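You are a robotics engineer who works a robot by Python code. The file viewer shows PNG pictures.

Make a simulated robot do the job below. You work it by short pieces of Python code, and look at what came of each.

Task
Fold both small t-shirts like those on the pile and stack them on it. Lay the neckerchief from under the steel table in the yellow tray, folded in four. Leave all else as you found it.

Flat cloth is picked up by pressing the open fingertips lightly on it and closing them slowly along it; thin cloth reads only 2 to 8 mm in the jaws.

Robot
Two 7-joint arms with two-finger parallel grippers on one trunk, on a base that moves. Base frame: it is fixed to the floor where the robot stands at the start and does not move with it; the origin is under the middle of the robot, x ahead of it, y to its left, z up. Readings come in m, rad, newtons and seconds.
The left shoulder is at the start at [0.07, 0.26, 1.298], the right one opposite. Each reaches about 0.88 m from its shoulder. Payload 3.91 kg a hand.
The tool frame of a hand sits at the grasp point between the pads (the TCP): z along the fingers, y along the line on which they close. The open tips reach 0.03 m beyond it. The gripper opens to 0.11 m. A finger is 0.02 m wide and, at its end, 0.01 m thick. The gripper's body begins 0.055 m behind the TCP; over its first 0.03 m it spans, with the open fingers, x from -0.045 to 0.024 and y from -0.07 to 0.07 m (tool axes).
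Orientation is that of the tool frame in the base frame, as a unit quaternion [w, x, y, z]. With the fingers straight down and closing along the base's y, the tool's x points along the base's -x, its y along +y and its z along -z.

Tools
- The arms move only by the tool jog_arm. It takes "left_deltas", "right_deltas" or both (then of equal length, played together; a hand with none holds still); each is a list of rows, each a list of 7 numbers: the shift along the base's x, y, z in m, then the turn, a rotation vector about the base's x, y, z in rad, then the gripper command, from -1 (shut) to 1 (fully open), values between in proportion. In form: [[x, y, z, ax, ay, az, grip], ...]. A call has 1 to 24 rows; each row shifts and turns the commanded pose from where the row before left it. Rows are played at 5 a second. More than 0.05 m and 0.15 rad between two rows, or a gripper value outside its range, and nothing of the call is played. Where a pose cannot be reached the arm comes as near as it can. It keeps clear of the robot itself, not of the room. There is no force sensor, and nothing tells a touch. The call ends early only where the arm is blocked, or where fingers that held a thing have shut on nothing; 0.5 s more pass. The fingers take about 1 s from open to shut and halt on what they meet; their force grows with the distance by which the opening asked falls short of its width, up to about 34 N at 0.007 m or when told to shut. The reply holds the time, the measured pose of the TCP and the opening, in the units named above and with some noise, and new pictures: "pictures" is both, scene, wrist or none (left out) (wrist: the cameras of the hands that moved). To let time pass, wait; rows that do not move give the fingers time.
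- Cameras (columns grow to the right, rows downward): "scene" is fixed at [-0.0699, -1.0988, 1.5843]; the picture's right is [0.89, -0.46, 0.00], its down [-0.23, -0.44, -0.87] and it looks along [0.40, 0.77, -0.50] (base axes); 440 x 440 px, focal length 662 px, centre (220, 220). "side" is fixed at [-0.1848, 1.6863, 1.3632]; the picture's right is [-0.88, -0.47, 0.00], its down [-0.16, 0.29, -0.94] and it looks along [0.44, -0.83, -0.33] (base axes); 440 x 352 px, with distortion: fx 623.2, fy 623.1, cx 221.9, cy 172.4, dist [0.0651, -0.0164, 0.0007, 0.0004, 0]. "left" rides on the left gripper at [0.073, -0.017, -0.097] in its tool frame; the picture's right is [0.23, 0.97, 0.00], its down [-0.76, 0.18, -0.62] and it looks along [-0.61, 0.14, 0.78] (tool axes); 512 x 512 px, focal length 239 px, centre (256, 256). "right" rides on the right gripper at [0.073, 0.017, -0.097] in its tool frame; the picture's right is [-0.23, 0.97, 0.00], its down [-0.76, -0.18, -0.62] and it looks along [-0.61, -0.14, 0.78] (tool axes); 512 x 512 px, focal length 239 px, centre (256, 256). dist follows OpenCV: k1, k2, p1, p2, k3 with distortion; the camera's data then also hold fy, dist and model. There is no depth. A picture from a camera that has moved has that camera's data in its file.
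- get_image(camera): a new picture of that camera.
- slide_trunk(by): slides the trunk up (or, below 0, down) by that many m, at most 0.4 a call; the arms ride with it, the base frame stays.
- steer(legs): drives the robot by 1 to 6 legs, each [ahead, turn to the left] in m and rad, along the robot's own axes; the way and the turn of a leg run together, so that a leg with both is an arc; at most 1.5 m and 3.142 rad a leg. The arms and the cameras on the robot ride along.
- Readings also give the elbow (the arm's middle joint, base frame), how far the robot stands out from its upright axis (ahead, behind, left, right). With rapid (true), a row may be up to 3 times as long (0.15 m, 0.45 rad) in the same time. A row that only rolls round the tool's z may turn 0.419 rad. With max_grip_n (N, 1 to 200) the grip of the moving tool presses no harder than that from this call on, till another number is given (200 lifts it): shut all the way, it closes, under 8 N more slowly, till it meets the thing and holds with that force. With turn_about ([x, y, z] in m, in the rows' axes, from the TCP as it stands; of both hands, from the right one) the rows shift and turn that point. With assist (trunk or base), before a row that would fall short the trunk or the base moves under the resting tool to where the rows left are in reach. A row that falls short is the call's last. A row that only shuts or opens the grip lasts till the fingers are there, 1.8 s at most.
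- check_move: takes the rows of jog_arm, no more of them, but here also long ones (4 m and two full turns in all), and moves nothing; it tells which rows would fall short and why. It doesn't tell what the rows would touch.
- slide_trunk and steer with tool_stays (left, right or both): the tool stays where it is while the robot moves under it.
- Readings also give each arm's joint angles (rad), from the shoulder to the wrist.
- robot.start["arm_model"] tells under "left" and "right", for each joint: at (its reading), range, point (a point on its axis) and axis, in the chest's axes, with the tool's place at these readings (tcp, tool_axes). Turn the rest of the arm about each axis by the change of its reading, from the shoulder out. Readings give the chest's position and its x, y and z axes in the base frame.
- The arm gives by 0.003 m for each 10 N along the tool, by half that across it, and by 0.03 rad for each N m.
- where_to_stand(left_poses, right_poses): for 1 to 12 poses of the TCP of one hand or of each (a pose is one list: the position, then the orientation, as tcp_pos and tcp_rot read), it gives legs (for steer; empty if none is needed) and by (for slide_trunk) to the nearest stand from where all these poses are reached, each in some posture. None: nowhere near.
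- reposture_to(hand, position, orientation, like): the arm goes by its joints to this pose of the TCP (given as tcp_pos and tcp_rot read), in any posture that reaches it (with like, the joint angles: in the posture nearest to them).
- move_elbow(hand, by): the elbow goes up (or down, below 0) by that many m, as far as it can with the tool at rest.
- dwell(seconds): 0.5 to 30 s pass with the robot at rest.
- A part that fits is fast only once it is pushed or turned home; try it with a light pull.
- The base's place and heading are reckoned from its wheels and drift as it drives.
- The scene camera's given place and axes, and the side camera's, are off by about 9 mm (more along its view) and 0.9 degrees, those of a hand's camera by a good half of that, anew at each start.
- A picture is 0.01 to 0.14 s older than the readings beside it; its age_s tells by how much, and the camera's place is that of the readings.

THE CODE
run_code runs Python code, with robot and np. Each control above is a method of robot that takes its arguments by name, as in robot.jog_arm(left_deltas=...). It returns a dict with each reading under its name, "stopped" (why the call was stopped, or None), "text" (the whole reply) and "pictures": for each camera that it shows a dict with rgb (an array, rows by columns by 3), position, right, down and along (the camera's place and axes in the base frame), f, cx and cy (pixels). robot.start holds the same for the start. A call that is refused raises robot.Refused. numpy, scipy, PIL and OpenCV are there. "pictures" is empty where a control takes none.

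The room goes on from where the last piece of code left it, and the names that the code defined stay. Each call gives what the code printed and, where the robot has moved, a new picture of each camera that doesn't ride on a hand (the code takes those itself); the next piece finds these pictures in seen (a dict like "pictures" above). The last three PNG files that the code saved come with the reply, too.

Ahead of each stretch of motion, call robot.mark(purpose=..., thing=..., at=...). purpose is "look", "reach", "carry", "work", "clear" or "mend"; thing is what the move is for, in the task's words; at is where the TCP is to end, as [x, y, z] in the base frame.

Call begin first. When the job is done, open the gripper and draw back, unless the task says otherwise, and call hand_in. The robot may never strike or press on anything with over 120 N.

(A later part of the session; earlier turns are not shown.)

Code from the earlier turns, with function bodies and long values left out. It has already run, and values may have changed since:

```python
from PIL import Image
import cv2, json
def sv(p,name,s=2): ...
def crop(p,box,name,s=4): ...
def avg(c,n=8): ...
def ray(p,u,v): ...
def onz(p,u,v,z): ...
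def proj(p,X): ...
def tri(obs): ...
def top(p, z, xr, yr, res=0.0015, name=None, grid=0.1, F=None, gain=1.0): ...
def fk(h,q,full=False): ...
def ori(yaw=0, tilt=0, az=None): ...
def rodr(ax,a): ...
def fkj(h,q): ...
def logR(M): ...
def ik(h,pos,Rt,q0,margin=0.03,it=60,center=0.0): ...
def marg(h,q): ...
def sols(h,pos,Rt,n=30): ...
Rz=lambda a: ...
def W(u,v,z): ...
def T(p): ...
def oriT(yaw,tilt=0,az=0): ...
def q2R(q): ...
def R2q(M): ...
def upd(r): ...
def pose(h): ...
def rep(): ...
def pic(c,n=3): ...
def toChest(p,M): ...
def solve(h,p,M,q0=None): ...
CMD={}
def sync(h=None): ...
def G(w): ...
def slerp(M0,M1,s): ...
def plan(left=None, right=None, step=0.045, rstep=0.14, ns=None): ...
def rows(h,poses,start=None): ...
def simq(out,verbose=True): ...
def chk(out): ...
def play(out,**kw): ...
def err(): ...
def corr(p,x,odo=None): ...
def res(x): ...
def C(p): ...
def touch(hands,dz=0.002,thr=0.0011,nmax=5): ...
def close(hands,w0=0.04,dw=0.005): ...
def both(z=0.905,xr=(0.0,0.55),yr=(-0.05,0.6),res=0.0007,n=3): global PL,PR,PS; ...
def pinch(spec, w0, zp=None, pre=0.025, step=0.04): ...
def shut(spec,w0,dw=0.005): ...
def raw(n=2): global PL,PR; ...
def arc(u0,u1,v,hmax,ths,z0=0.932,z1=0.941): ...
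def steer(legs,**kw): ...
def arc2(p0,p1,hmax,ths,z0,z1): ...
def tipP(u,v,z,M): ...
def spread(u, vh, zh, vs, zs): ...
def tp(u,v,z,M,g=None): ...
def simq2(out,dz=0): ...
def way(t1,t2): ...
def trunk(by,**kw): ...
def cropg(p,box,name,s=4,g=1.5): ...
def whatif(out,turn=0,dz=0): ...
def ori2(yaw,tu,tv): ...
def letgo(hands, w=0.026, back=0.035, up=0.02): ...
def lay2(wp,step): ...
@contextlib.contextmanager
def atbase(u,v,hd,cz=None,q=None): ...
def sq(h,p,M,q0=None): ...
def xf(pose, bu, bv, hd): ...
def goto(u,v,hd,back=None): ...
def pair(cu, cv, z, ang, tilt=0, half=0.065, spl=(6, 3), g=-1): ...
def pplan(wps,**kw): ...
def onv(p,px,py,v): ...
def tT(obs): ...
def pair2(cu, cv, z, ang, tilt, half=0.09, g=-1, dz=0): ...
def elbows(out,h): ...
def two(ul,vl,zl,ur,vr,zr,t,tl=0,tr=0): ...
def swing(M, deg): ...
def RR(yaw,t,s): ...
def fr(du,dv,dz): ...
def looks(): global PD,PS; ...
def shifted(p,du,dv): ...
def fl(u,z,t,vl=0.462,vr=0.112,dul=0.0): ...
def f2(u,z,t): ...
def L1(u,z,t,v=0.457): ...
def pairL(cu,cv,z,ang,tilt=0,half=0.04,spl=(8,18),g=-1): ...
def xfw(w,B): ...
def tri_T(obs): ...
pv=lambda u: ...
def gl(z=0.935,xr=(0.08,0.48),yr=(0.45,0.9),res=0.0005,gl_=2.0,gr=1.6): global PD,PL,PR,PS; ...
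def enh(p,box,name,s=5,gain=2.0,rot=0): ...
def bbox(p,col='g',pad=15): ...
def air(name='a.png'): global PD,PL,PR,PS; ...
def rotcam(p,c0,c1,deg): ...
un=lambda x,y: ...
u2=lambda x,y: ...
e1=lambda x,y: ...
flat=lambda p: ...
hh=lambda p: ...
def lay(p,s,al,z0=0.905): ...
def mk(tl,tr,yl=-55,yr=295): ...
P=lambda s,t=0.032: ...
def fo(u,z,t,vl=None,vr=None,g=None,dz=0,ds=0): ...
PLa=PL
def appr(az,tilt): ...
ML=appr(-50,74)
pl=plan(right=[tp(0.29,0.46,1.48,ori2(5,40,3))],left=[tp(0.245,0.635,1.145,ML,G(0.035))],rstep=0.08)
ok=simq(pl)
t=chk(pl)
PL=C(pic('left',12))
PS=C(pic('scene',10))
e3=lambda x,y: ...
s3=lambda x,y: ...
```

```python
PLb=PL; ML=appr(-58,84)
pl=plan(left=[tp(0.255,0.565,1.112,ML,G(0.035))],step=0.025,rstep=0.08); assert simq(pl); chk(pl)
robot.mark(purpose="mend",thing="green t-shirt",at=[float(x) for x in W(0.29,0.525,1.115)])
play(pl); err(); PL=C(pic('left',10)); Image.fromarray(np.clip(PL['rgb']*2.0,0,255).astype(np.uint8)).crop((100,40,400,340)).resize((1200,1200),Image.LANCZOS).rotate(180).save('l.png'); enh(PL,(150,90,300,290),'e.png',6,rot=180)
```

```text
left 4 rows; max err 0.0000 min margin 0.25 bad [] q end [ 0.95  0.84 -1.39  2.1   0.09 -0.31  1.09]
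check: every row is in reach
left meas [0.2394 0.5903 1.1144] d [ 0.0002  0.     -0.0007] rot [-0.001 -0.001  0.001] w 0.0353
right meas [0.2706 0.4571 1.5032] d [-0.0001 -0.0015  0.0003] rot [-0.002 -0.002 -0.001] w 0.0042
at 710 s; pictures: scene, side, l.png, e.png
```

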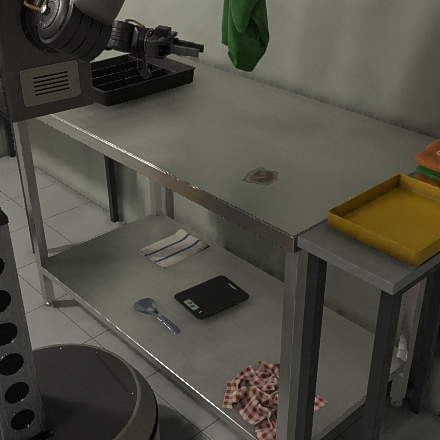

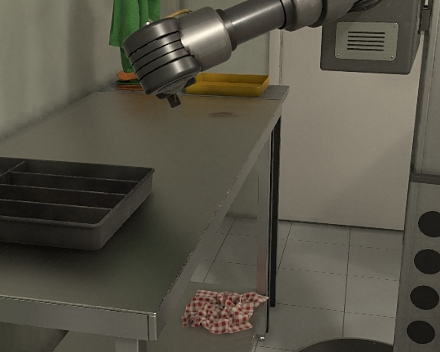

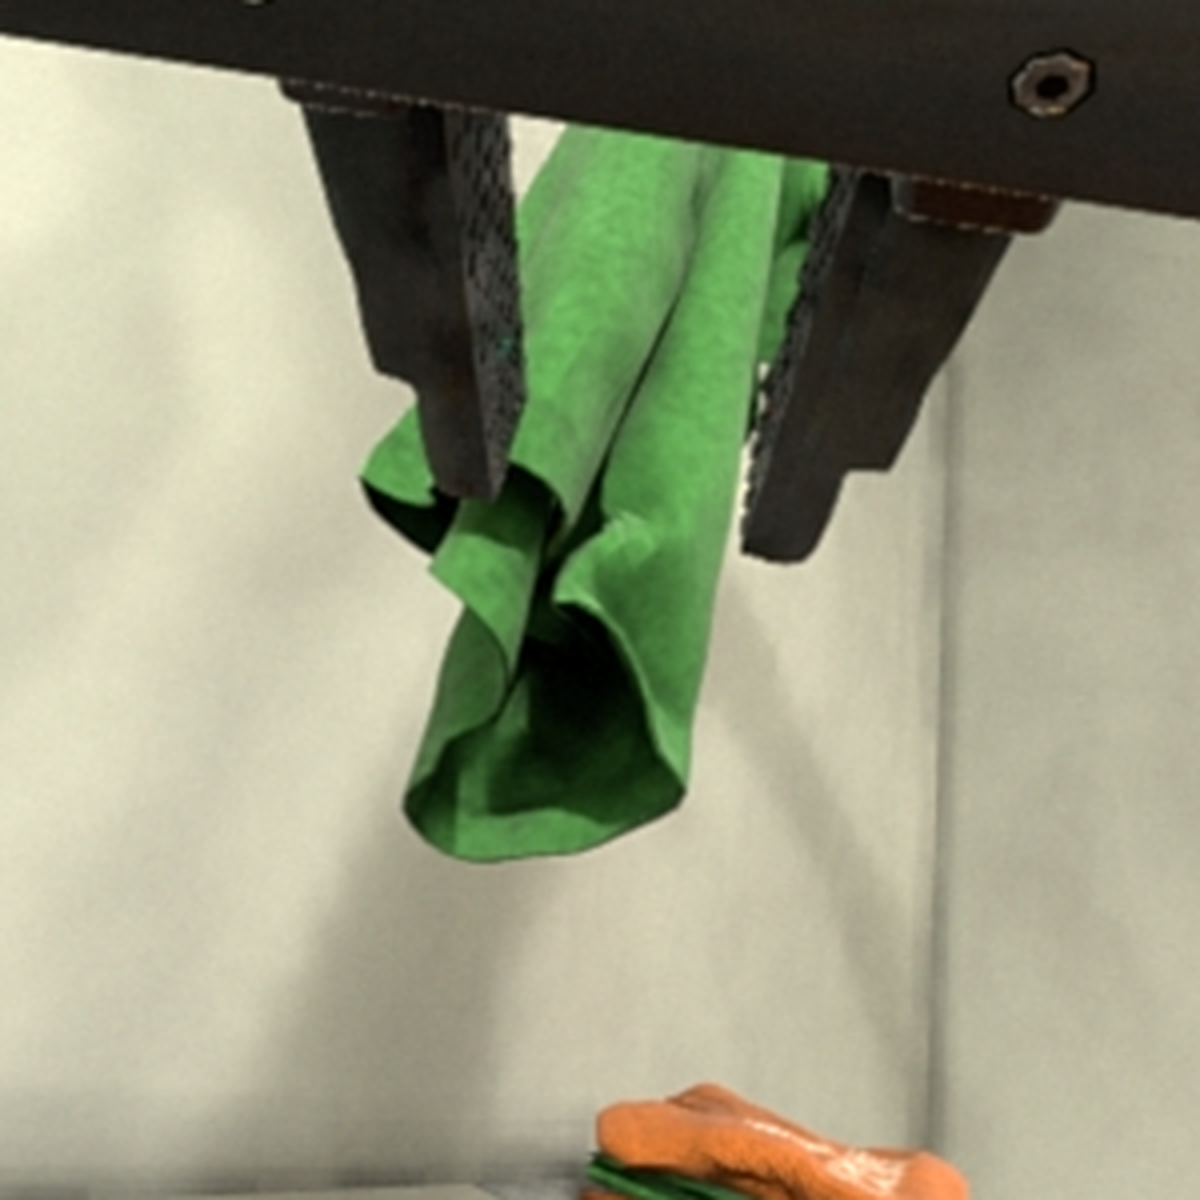

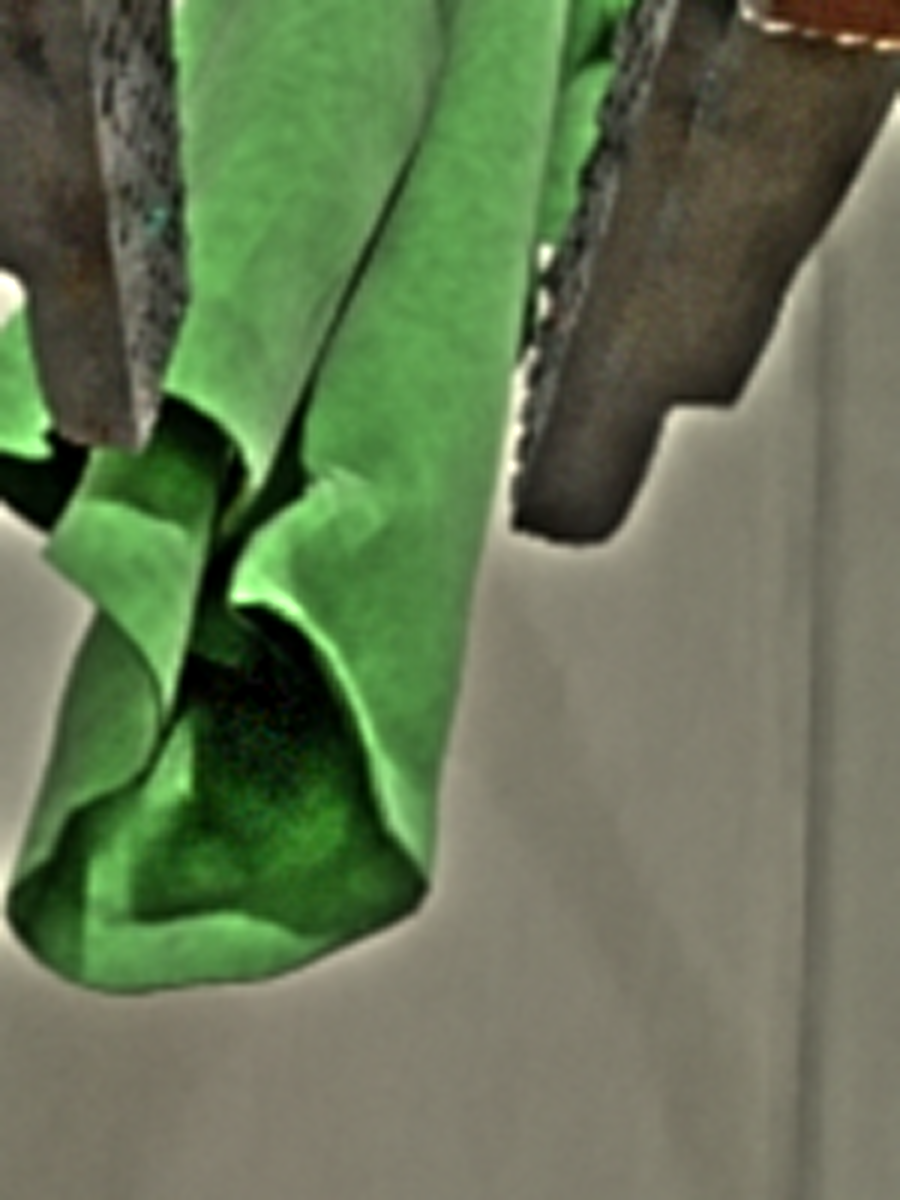

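```python
PLc=PL; ML=appr(-62,84)
pl=plan(left=[tp(0.315,0.50,1.035,ML,G(0.1))],step=0.025,rstep=0.08)
pl=plan(left=[tp(0.265,0.56,1.05,ML,G(0.07)),tp(0.315,0.50,1.03,ML,G(0.10))],step=0.028,rstep=0.08); assert simq(pl); chk(pl)
p,M,g=pl['left'][-1]; print('camera z',T(p+M@np.array([0.073,-0.017,-0.097])))
robot.mark(purpose="look",thing="green t-shirt",at=[float(x) for x in p])
play(pl); err(); PL=C(pic('left',12)); im=np.clip(255*(PL['rgb']/255*2.2)**0.7,0,255).astype(np.uint8); Image.fromarray(im).crop((120,100,380,340)).resize((1300,1200),Image.LANCZOS).rotate(180).save('l.png')
```

```text
left 6 rows; max err 0.0000 min margin 0.48 bad [] q end [ 0.86  0.57 -1.32  1.66  0.03 -0.04  0.98]
check: every row is in reach
camera z [0.23711128 0.61027644 0.97067502]
left meas [0.3008 0.5265 1.0326] d [-0.0001  0.0002 -0.0005] rot [ 0.001  0.    -0.005] w 0.1
right meas [0.2699 0.4578 1.5036] d [-0.0008 -0.0007  0.0007] rot [-0.002 -0.002 -0.001] w 0.0042
at 713 s; pictures: scene, side, l.png
```

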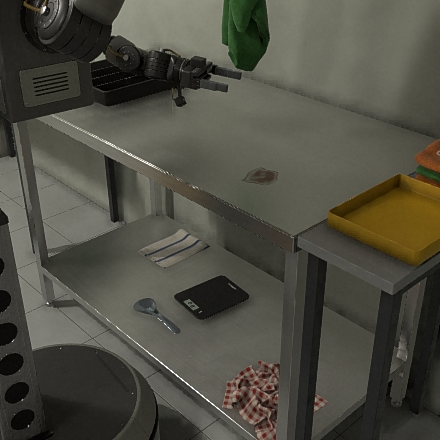

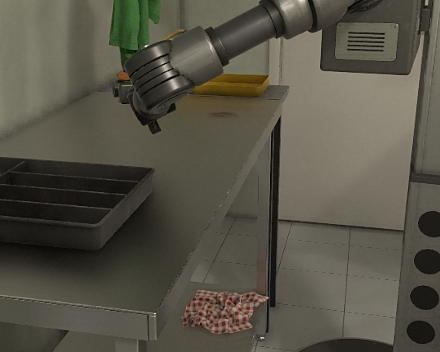

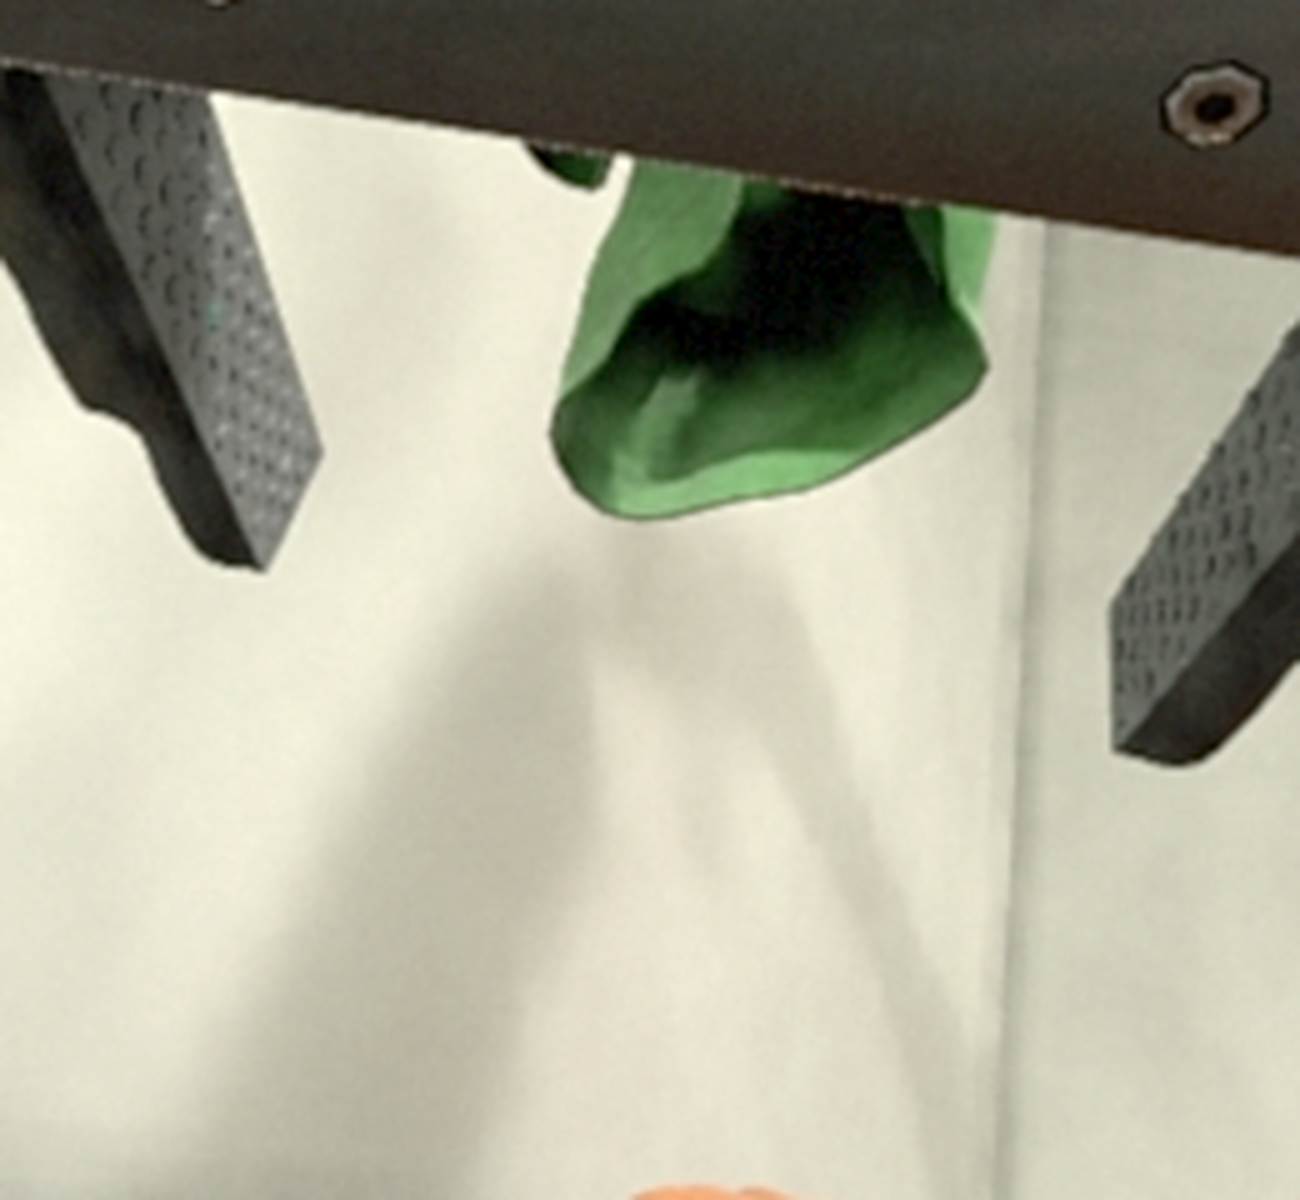

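```python
PLd=PL; ML=appr(-66,88)
pl=plan(left=[tp(0.292,0.552,1.066,ML,G(0.10))],step=0.028,rstep=0.08); assert simq(pl)
play(pl); err(); PL=C(pic('left',14)); im=np.clip(255*(PL['rgb']/255*2.4)**0.6,0,255).astype(np.uint8); Image.fromarray(im).crop((160,160,320,320)).resize((1280,1280),Image.LANCZOS).rotate(180).save('l.png')
```

```text
left 3 rows; max err 0.0000 min margin 0.74 bad [] q end [ 0.94  0.75 -1.44  1.78  0.14  0.08  1.06]
left meas [0.2798 0.5794 1.0661] d [ 0.      0.     -0.0009] rot [ 0.002 -0.003 -0.   ] w 0.1
right meas [0.2699 0.4578 1.5036] d [-0.0008 -0.0007  0.0007] rot [-0.002 -0.002 -0.001] w 0.0042
at 714 s; pictures: scene, side, l.png
```

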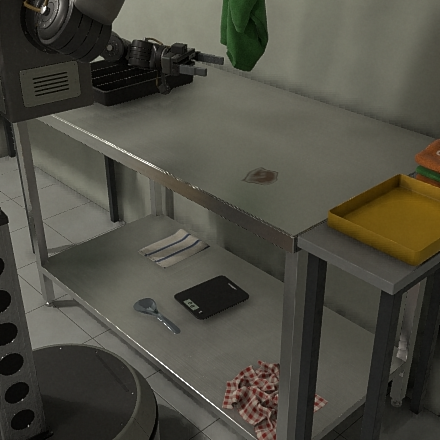

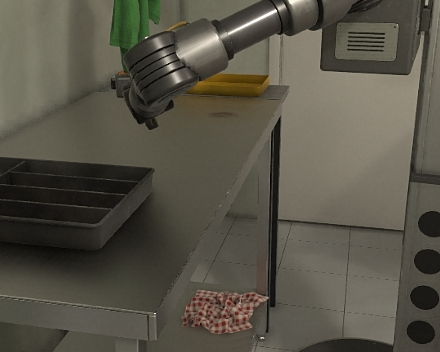

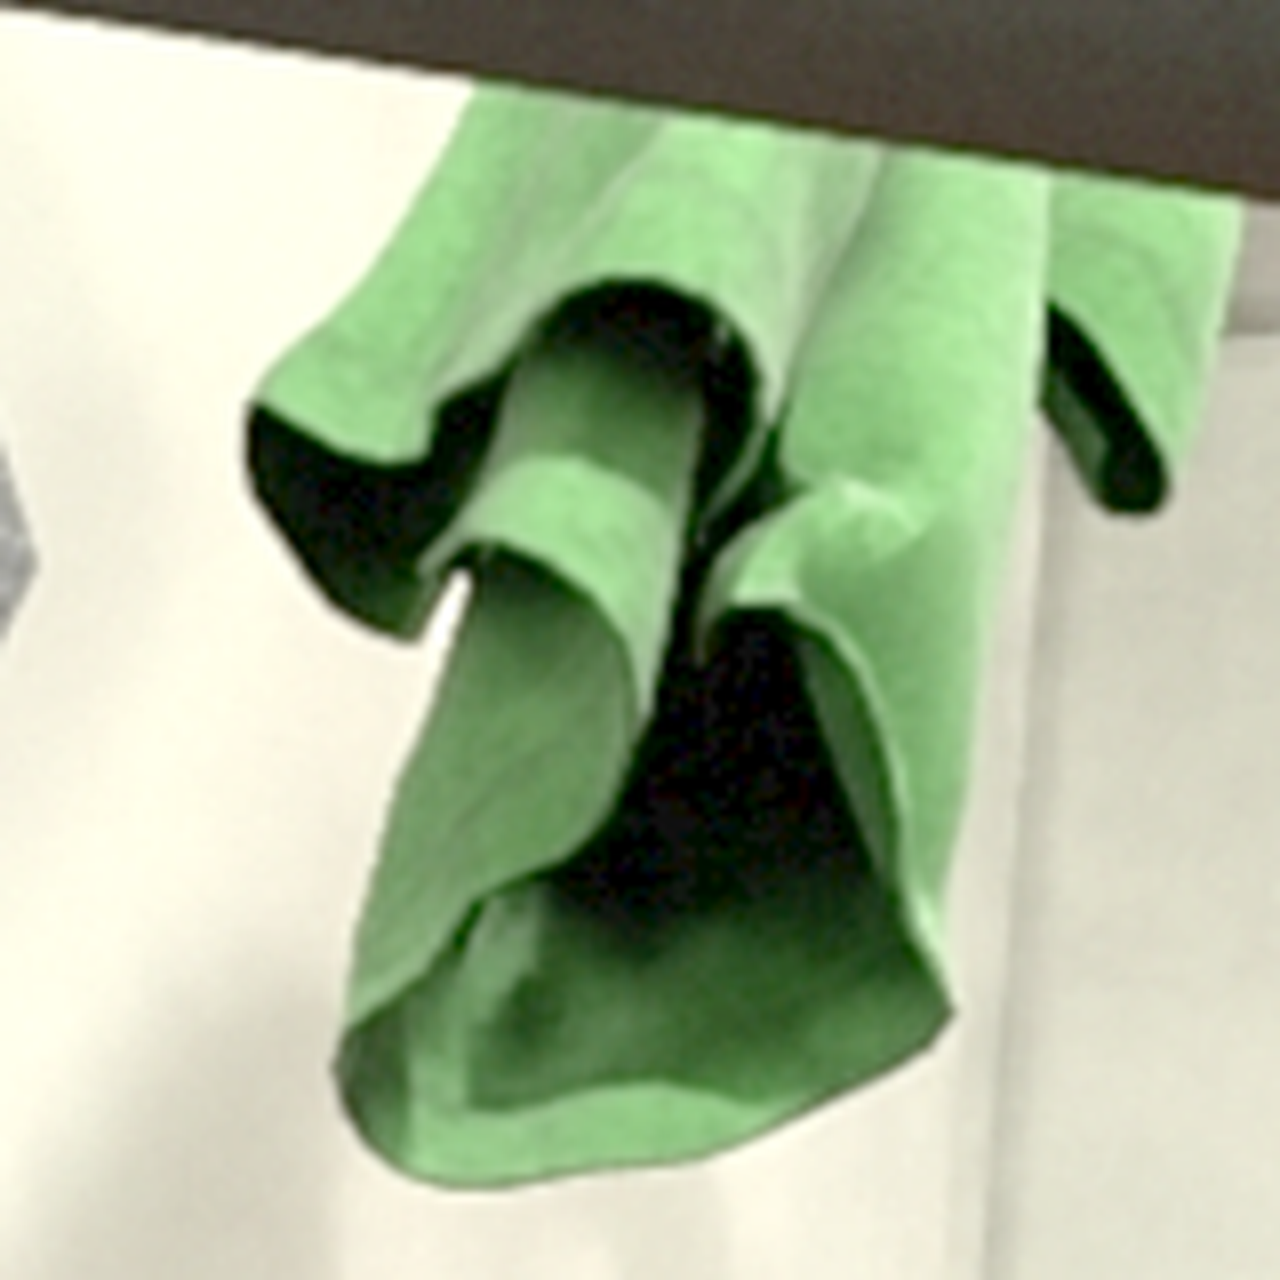

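```python
PLe=PL
n8=lambda x,y:(160+(1280-x)/8,160+(1280-y)/8)
pts=[('far',(450,1187),(470,862)),('lobe',(335,1060),(404,803)),('kink',(480,900),(455,735)),('Sright',(640,735),(505,695)),('Stop',(440,560),(430,570)),('backtip',(410,640),(433,555)),('lefttip',(250,408),(361,478)),('notch',(425,455),(432,500)),('nose',(650,280),(520,463)),('rightside',(765,400),(560,515)),('pucker',(735,605),(556,600)),('bk',(880,720),(635,665)),('backpleat',(955,1015),(686,790)),('b2',(700,1160),(580,852))]
X=[]
for n,a,b in pts:
    x,e=tT([(PLe,*n8(*a)),(PLc,*u2(*b))]); X.append(x); print(n,x,e,'step',np.linalg.norm(X[-1]-X[-2]).round(3) if len(X)>1 else '', 'dist to grip',np.linalg.norm(x-np.array([0.29,0.46,1.48])).round(3))
im=PLe['rgb'].astype(np.float32)[...,1]; c=cv2.resize(im[220:310,205:305],None,fx=12,fy=12,interpolation=cv2.INTER_CUBIC); d=c/(cv2.GaussianBlur(c,(0,0),30)+1)
Image.fromarray(np.clip(128+(d-1)*900,0,255).astype(np.uint8)).rotate(180).save('e.png')
```

```text
far [0.342 0.468 1.06 ] [0.0001, 0.0001] step  dist to grip 0.423
lobe [0.351 0.485 1.067] [0.0004, 0.0004] step 0.02 dist to grip 0.418
kink [0.331 0.497 1.082] [0.0005, 0.0005] step 0.028 dist to grip 0.402
Sright [0.303 0.518 1.088] [0.001, 0.001] step 0.036 dist to grip 0.396
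Stop [0.334 0.518 1.113] [0.0001, 0.0001] step 0.04 dist to grip 0.374
backtip [0.357 0.492 1.125] [0.0038, 0.0038] step 0.037 dist to grip 0.363
lefttip [0.366 0.521 1.137] [0.0003, 0.0003] step 0.033 dist to grip 0.357
notch [0.343 0.515 1.132] [0.0005, 0.0005] step 0.024 dist to grip 0.356
nose [0.303 0.535 1.132] [0.0026, 0.0026] step 0.045 dist to grip 0.356
rightside [0.293 0.528 1.122] [0.0007, 0.0007] step 0.016 dist to grip 0.364
pucker [0.3   0.512 1.109] [0.0003, 0.0003] step 0.022 dist to grip 0.375
bk [0.286 0.5   1.1  ] [0.0008, 0.0008] step 0.021 dist to grip 0.382
backpleat [0.284 0.472 1.082] [0.0004, 0.0004] step 0.033 dist to grip 0.398
b2 [0.314 0.464 1.067] [0.0002, 0.0002] step 0.034 dist to grip 0.414
at 714 s; pictures: e.png
```

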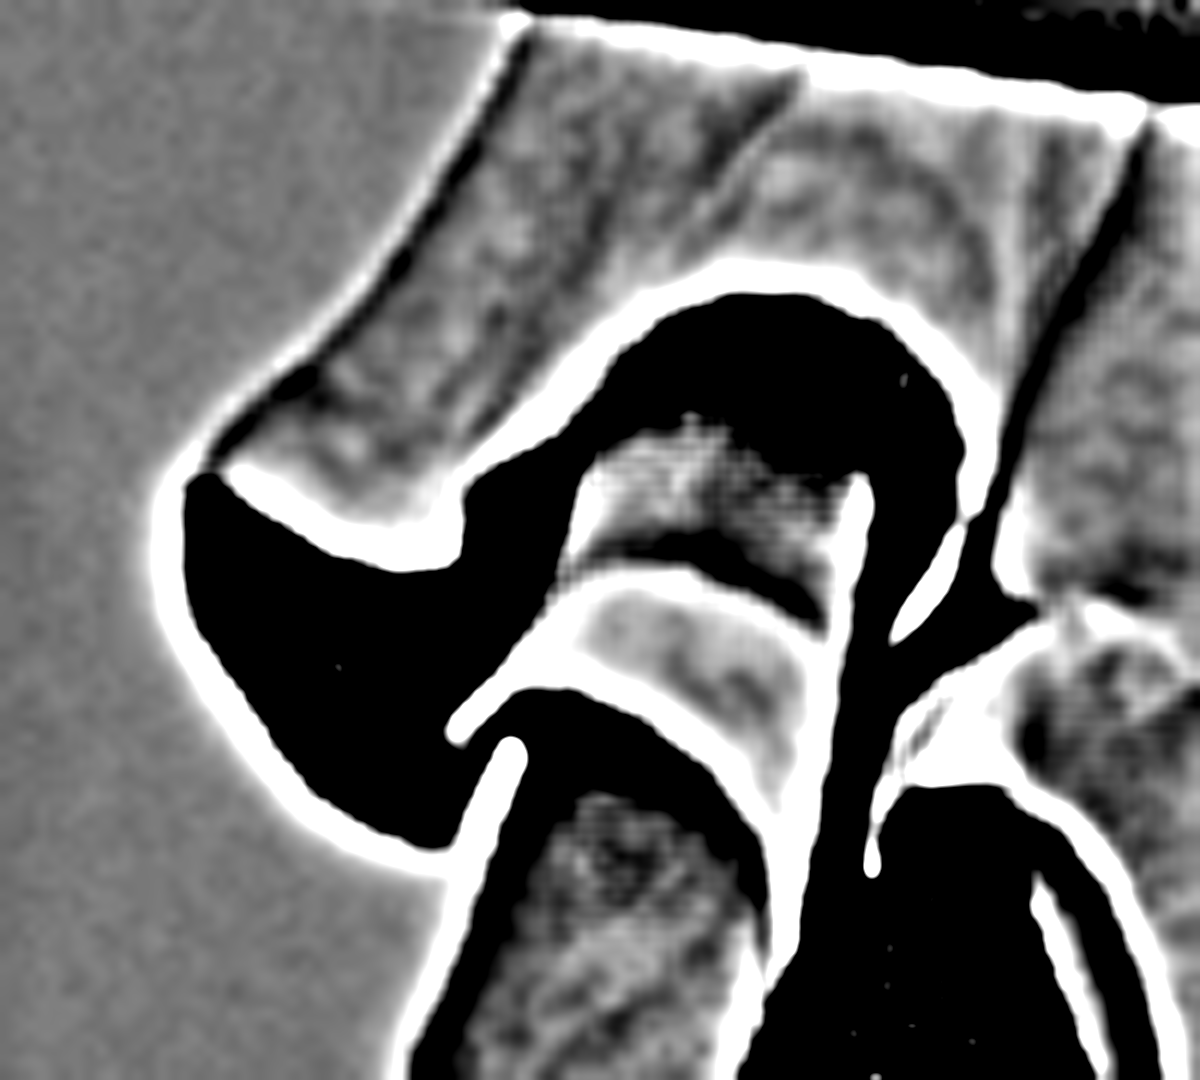

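```python
ML=appr(-84,80)
pl=plan(right=[tp(0.29,0.45,1.49,ori2(25,42,3)),tp(0.29,0.44,1.52,ori2(125,48,10))],left=[tp(0.26,0.61,1.09,appr(-74,84),G(0.085)),tp(0.24,0.61,1.115,ML,G(0.07))],rstep=0.1,step=0.02); ok=simq(pl); t=chk(pl)
if ok and 'every' in t:
    robot.mark(purpose="mend",thing="green t-shirt",at=[float(x) for x in W(0.25,0.5,1.115)])
    play(pl); err(); robot.dwell(seconds=1.0); air(); Image.open('sd.png').save('sd2.png')
    PL=C(pic('left',10)); Image.fromarray(np.clip(255*(PL['rgb']/255*2.0)**0.8,0,255).astype(np.uint8)).crop((100,40,400,340)).resize((1200,1200),Image.LANCZOS).rotate(180).save('l.png')
```

```text
left 22 rows; max err 0.0000 min margin 0.64 bad [] q end [ 0.91  0.89 -1.02  1.86 -0.49  0.37  1.07]
right 22 rows; max err 0.0000 min margin 0.25 bad [] q end [ 2.61  0.2  -1.87  1.39 -1.13  0.33  0.64]
check: every row is in reach
left meas [0.237  0.6388 1.1196] d [ 0.0001 -0.0006 -0.0006] rot [-0.001 -0.004 -0.006] w 0.0714
right meas [0.2677 0.4347 1.5398] d [-0.0001 -0.0007  0.0001] rot [0.004 0.001 0.002] w 0.0042
at 722 s; pictures: scene, side, r.png, sd2.png, l.png
```

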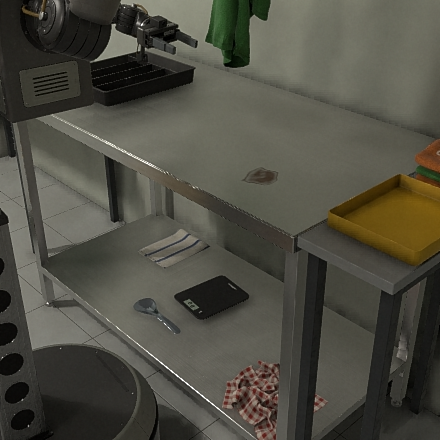

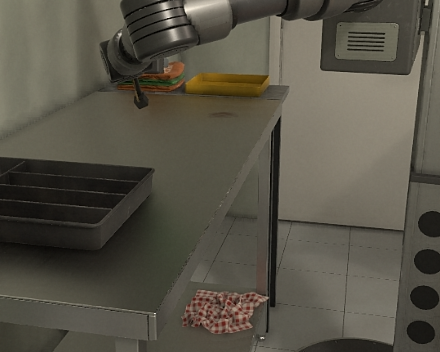

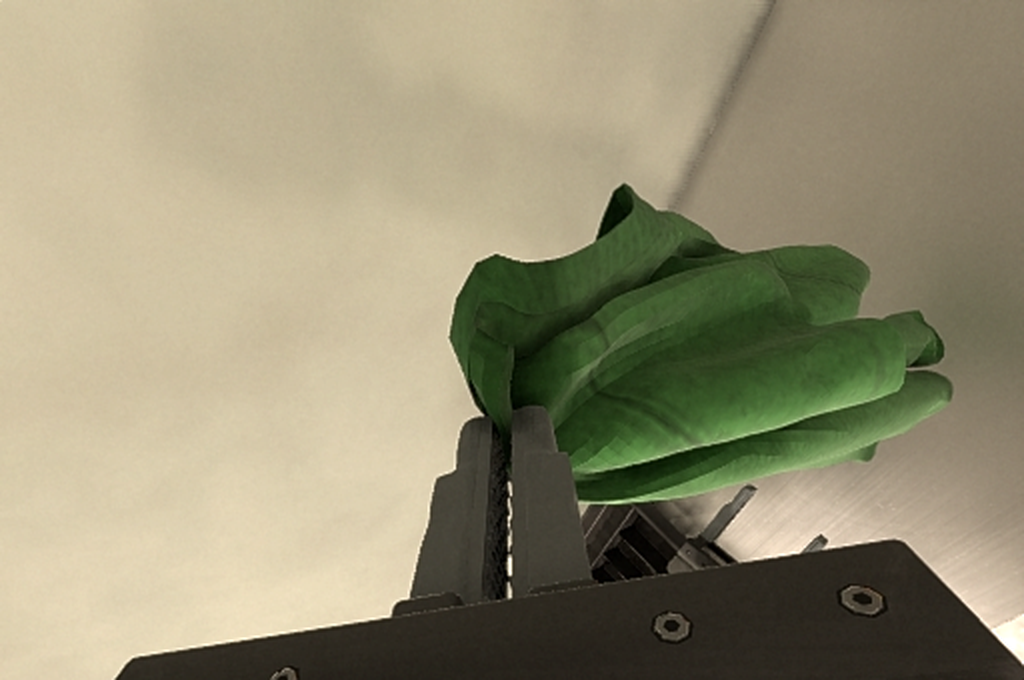

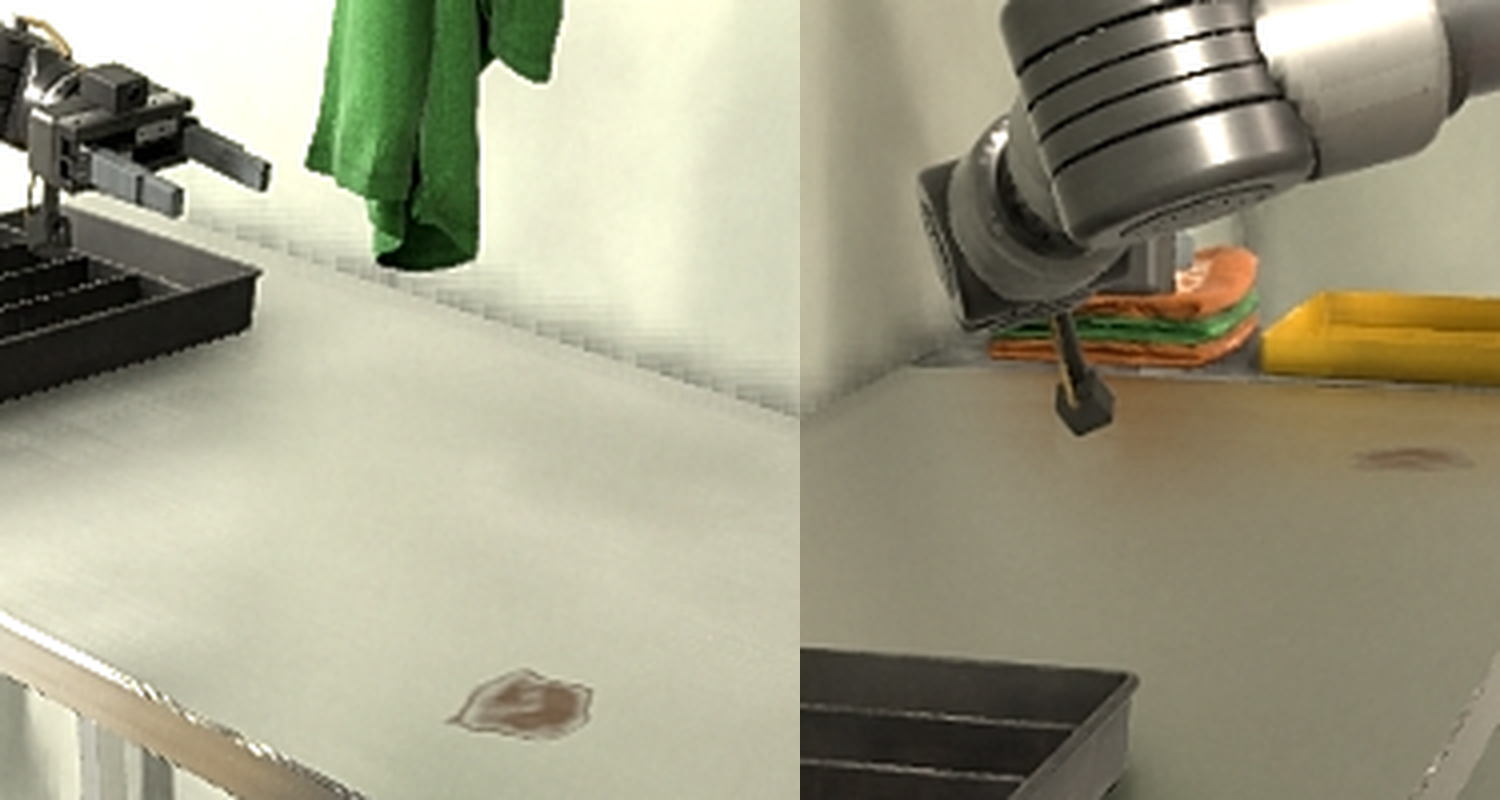

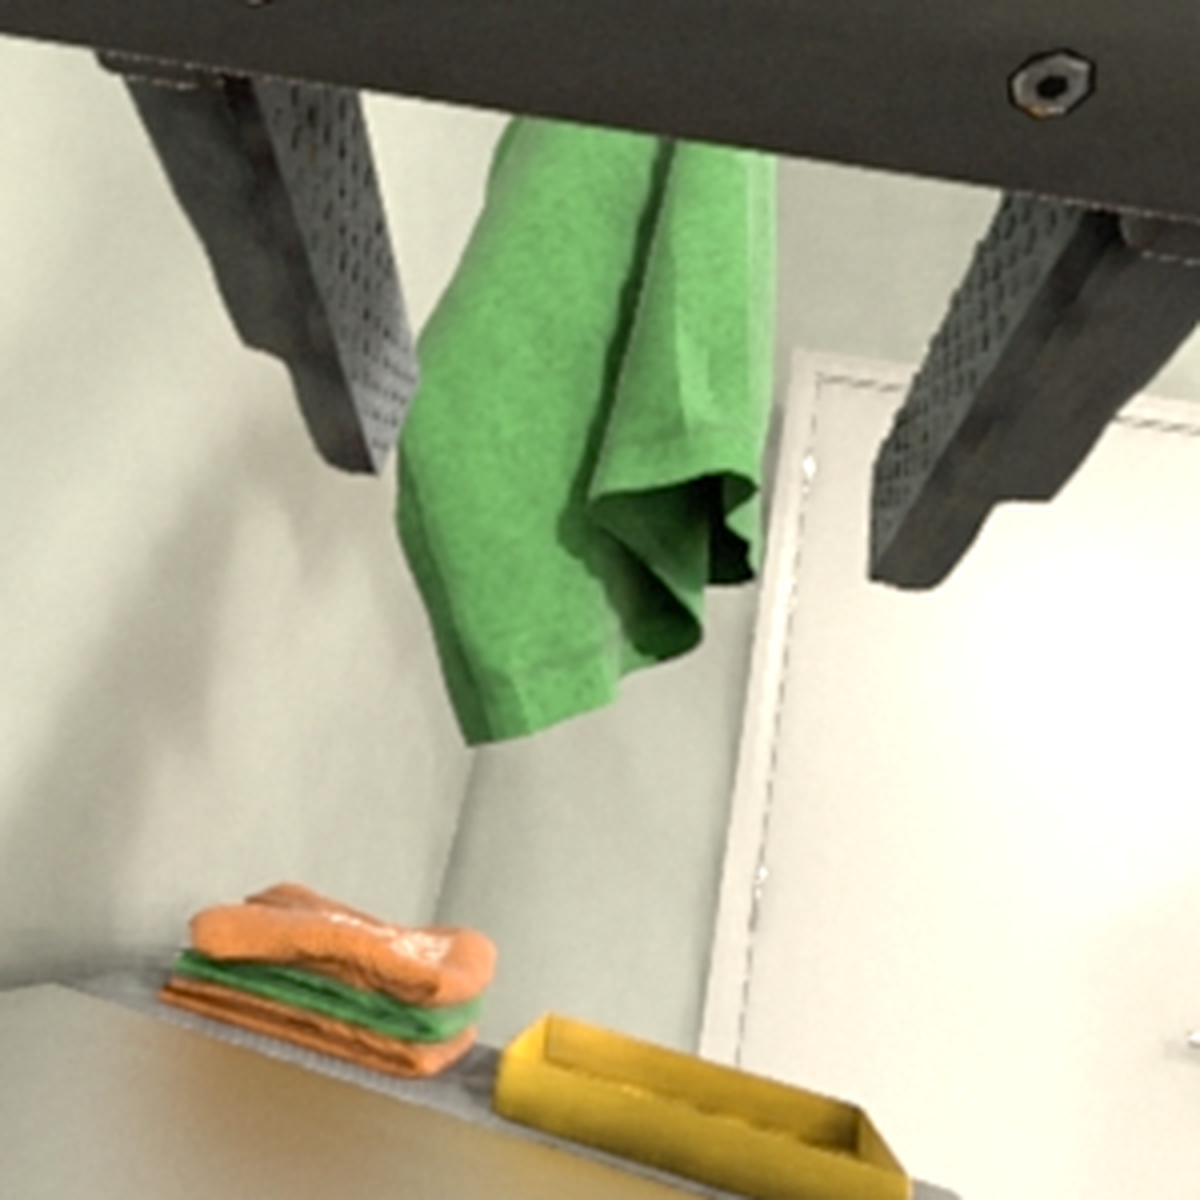

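```python
PLf=PL; PS=C(pic('scene',10)); crop({'rgb':np.clip(PS['rgb']*2.6,0,255).astype(np.uint8)},(195,5,275,85),'s.png',11)
print('far',tT([(PL,*u2(470,745)),(PS,232.5,67.3)])); print('lobe',tT([(PL,*u2(535,735)),(PS,223.9,65.5)])); print('lefttip',tT([(PL,*u2(590,497)),(PS,206.3,40.7)])); print('Sright',tT([(PL,*u2(703,640)),(PS,231,61)]))
# fit a turn + shift of the earlier ring to this picture
from scipy.optimize import least_squares
names=[p[0] for p in pts]; XR=dict(zip(names,X))
obsL={'far':(470,745),'lobe':(530,737),'kink':(615,690),'Sright':(703,640),'backtip':(590,497),'lefttip':(722,473)}
def mv(x,q): 
    c=np.array([0.33,0.49,0]); d=x-c; a=q[0]; return np.array([np.cos(a)*d[0]-np.sin(a)*d[1]+q[1],np.sin(a)*d[0]+np.cos(a)*d[1]+q[2],d[2]+q[3]])
def res(q):
    r=[]
    for n,o in obsL.items():
        uv,_=proj(PL,W(*mv(XR[n],q))); r+=list(uv-np.array(u2(*o)))
    uv,_=proj(PS,W(*mv(XR['backpleat'],q))); r+=list((uv-np.array([249.5,63.5]))*0.7)
    uv,_=proj(PS,W(*mv(XR['lefttip'],q))); r+=list((uv-np.array([206.3,40.7]))*0.7)
    return r
f=least_squares(res,[1.8,0.27,0.47,0.04]); print(np.degrees(f.x[0]),f.x,np.round(f.fun,1))
for n in names: print(n,mv(XR[n],f.x).round(3))
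```

```text
far (array([0.284, 0.475, 1.078]), [0.0018, 0.0018])
lobe (array([0.265, 0.488, 1.083]), [0.0014, 0.0014])
lefttip (array([0.255, 0.542, 1.134]), [0.0028, 0.0028])
Sright (array([0.23 , 0.425, 1.122]), [0.007, 0.007])
86.68155561878045 [1.51287855 0.26031758 0.46795006 0.02132512] [ -1.3   1.7  -1.2   4.6   2.4   1.9   2.5 -13.4  -3.7  -0.7   1.9   2.9
  -2.9  -1.    2.   -3. ]
far [0.283 0.479 1.081]
lobe [0.267 0.489 1.088]
kink [0.253 0.469 1.103]
Sright [0.231 0.443 1.109]
Stop [0.233 0.474 1.134]
backtip [0.26  0.495 1.146]
lefttip [0.231 0.506 1.158]
notch [0.236 0.482 1.153]
nose [0.214 0.444 1.153]
rightside [0.22  0.433 1.143]
pucker [0.237 0.439 1.13 ]
bk [0.248 0.425 1.121]
backpleat [0.276 0.421 1.103]
b2 [0.285 0.45  1.088]
at 722 s; pictures: s.png
```

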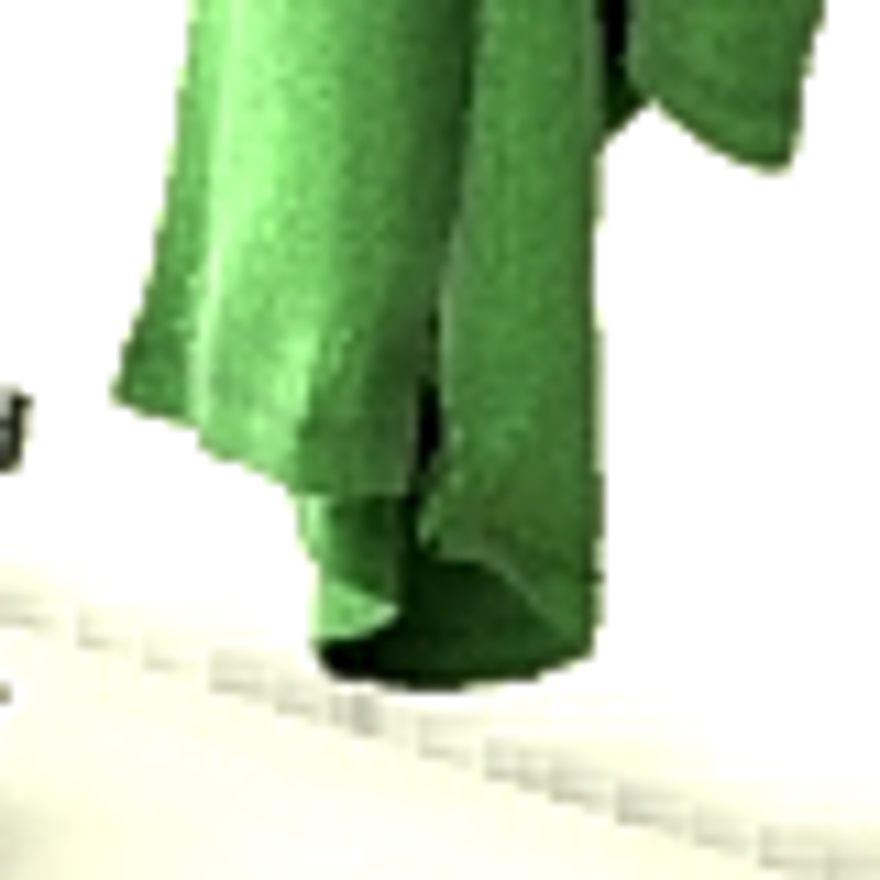

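```python
ML=appr(-104,82); dd=np.array([np.cos(np.radians(-104)),np.sin(np.radians(-104))]); tg=np.array([0.267,0.455])
pl=plan(left=[tp(*(tg-dd*0.07),1.112,ML,G(0.068)),tp(*tg,1.105,ML)],step=[0.03,0.018],rstep=0.1); assert simq(pl); chk(pl)
robot.mark(purpose="mend",thing="green t-shirt",at=[float(x) for x in pl['left'][-1][0]])
play(pl); err()
def lup(n=8,name='l.png'):
    global PL
    PL=C(pic('left',n)); Image.fromarray(np.clip(255*(PL['rgb']/255*2.0)**0.8,0,255).astype(np.uint8)).crop((100,40,400,340)).resize((1200,1200),Image.LANCZOS).rotate(180).save(name)
lup(); PS=C(pic('scene',6)); crop({'rgb':np.clip(PS['rgb']*2.4,0,255).astype(np.uint8)},(175,5,275,95),'s.png',9)
```

```text
left 8 rows; max err 0.0000 min margin 0.76 bad [] q end [ 1.22  0.42 -1.37  1.3  -0.49  0.75  0.97]
check: every row is in reach
left meas [0.2739 0.4829 1.1084] d [-0.0003 -0.0009 -0.0008] rot [ 0.004 -0.002 -0.007] w 0.0686
right meas [0.2676 0.4344 1.5399] d [-0.0003 -0.001   0.0002] rot [0.004 0.002 0.   ] w 0.0042
at 724 s; pictures: scene, side, l.png, s.png
```

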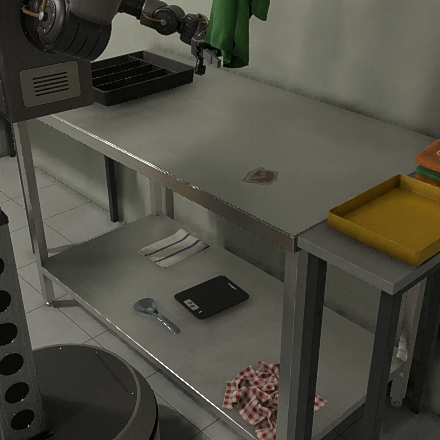

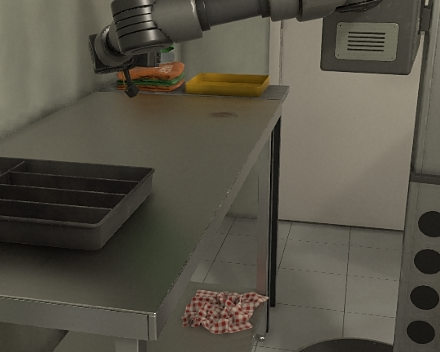

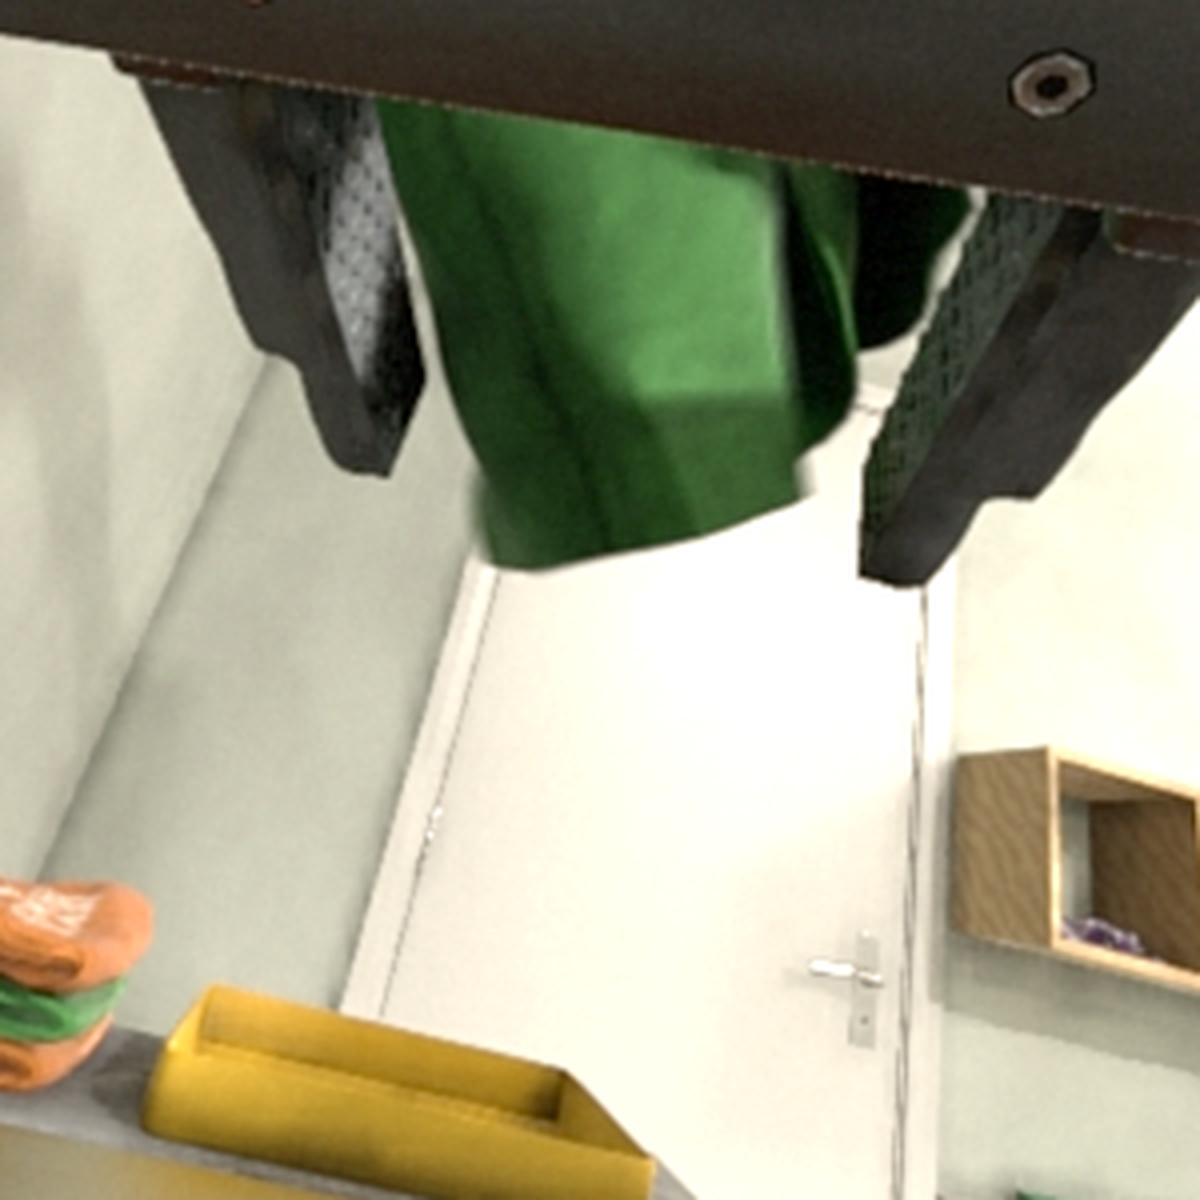

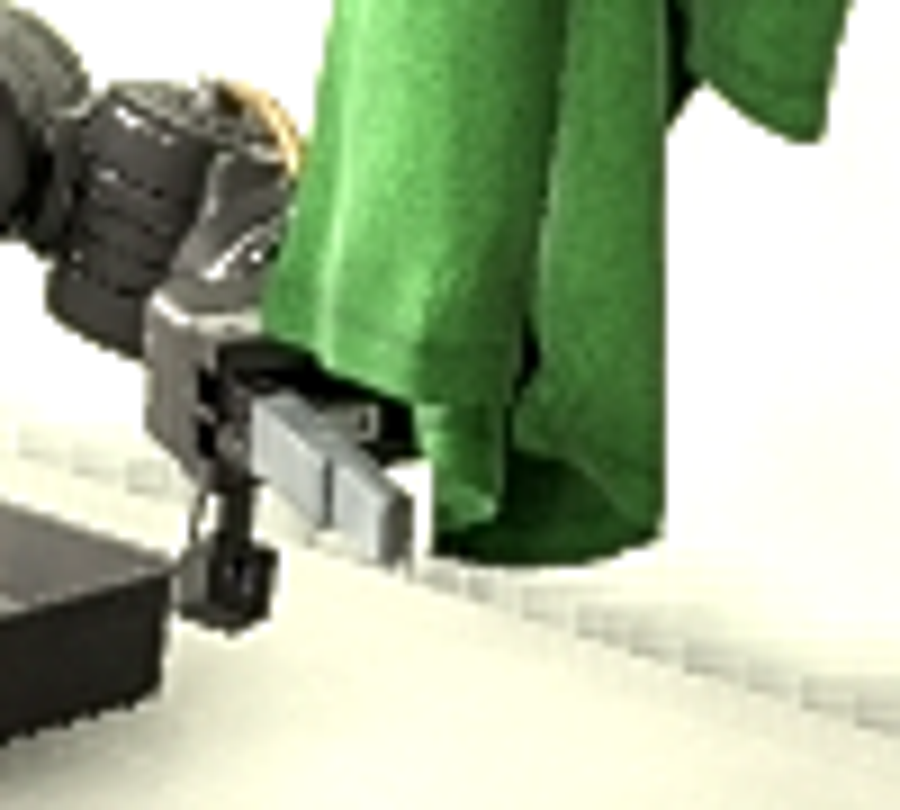

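```python
p0,M0,_=CMD['left']
out={'left':[(p0+M0[:,2]*0.004*min(1,i/3),M0,G(w)) for i,w in enumerate([0.055,0.043,0.032,0.022,0.013,0,0])]}
play(out); err(); lup()
```

```text
left meas [0.2735 0.4795 1.1073] d [ 0.0003 -0.0005 -0.0013] rot [ 0.004 -0.002 -0.007] w 0.0028
right meas [0.2678 0.4346 1.5398] d [-0.     -0.0008  0.0001] rot [0.004 0.002 0.   ] w 0.0042
at 728 s; pictures: scene, side, l.png
```

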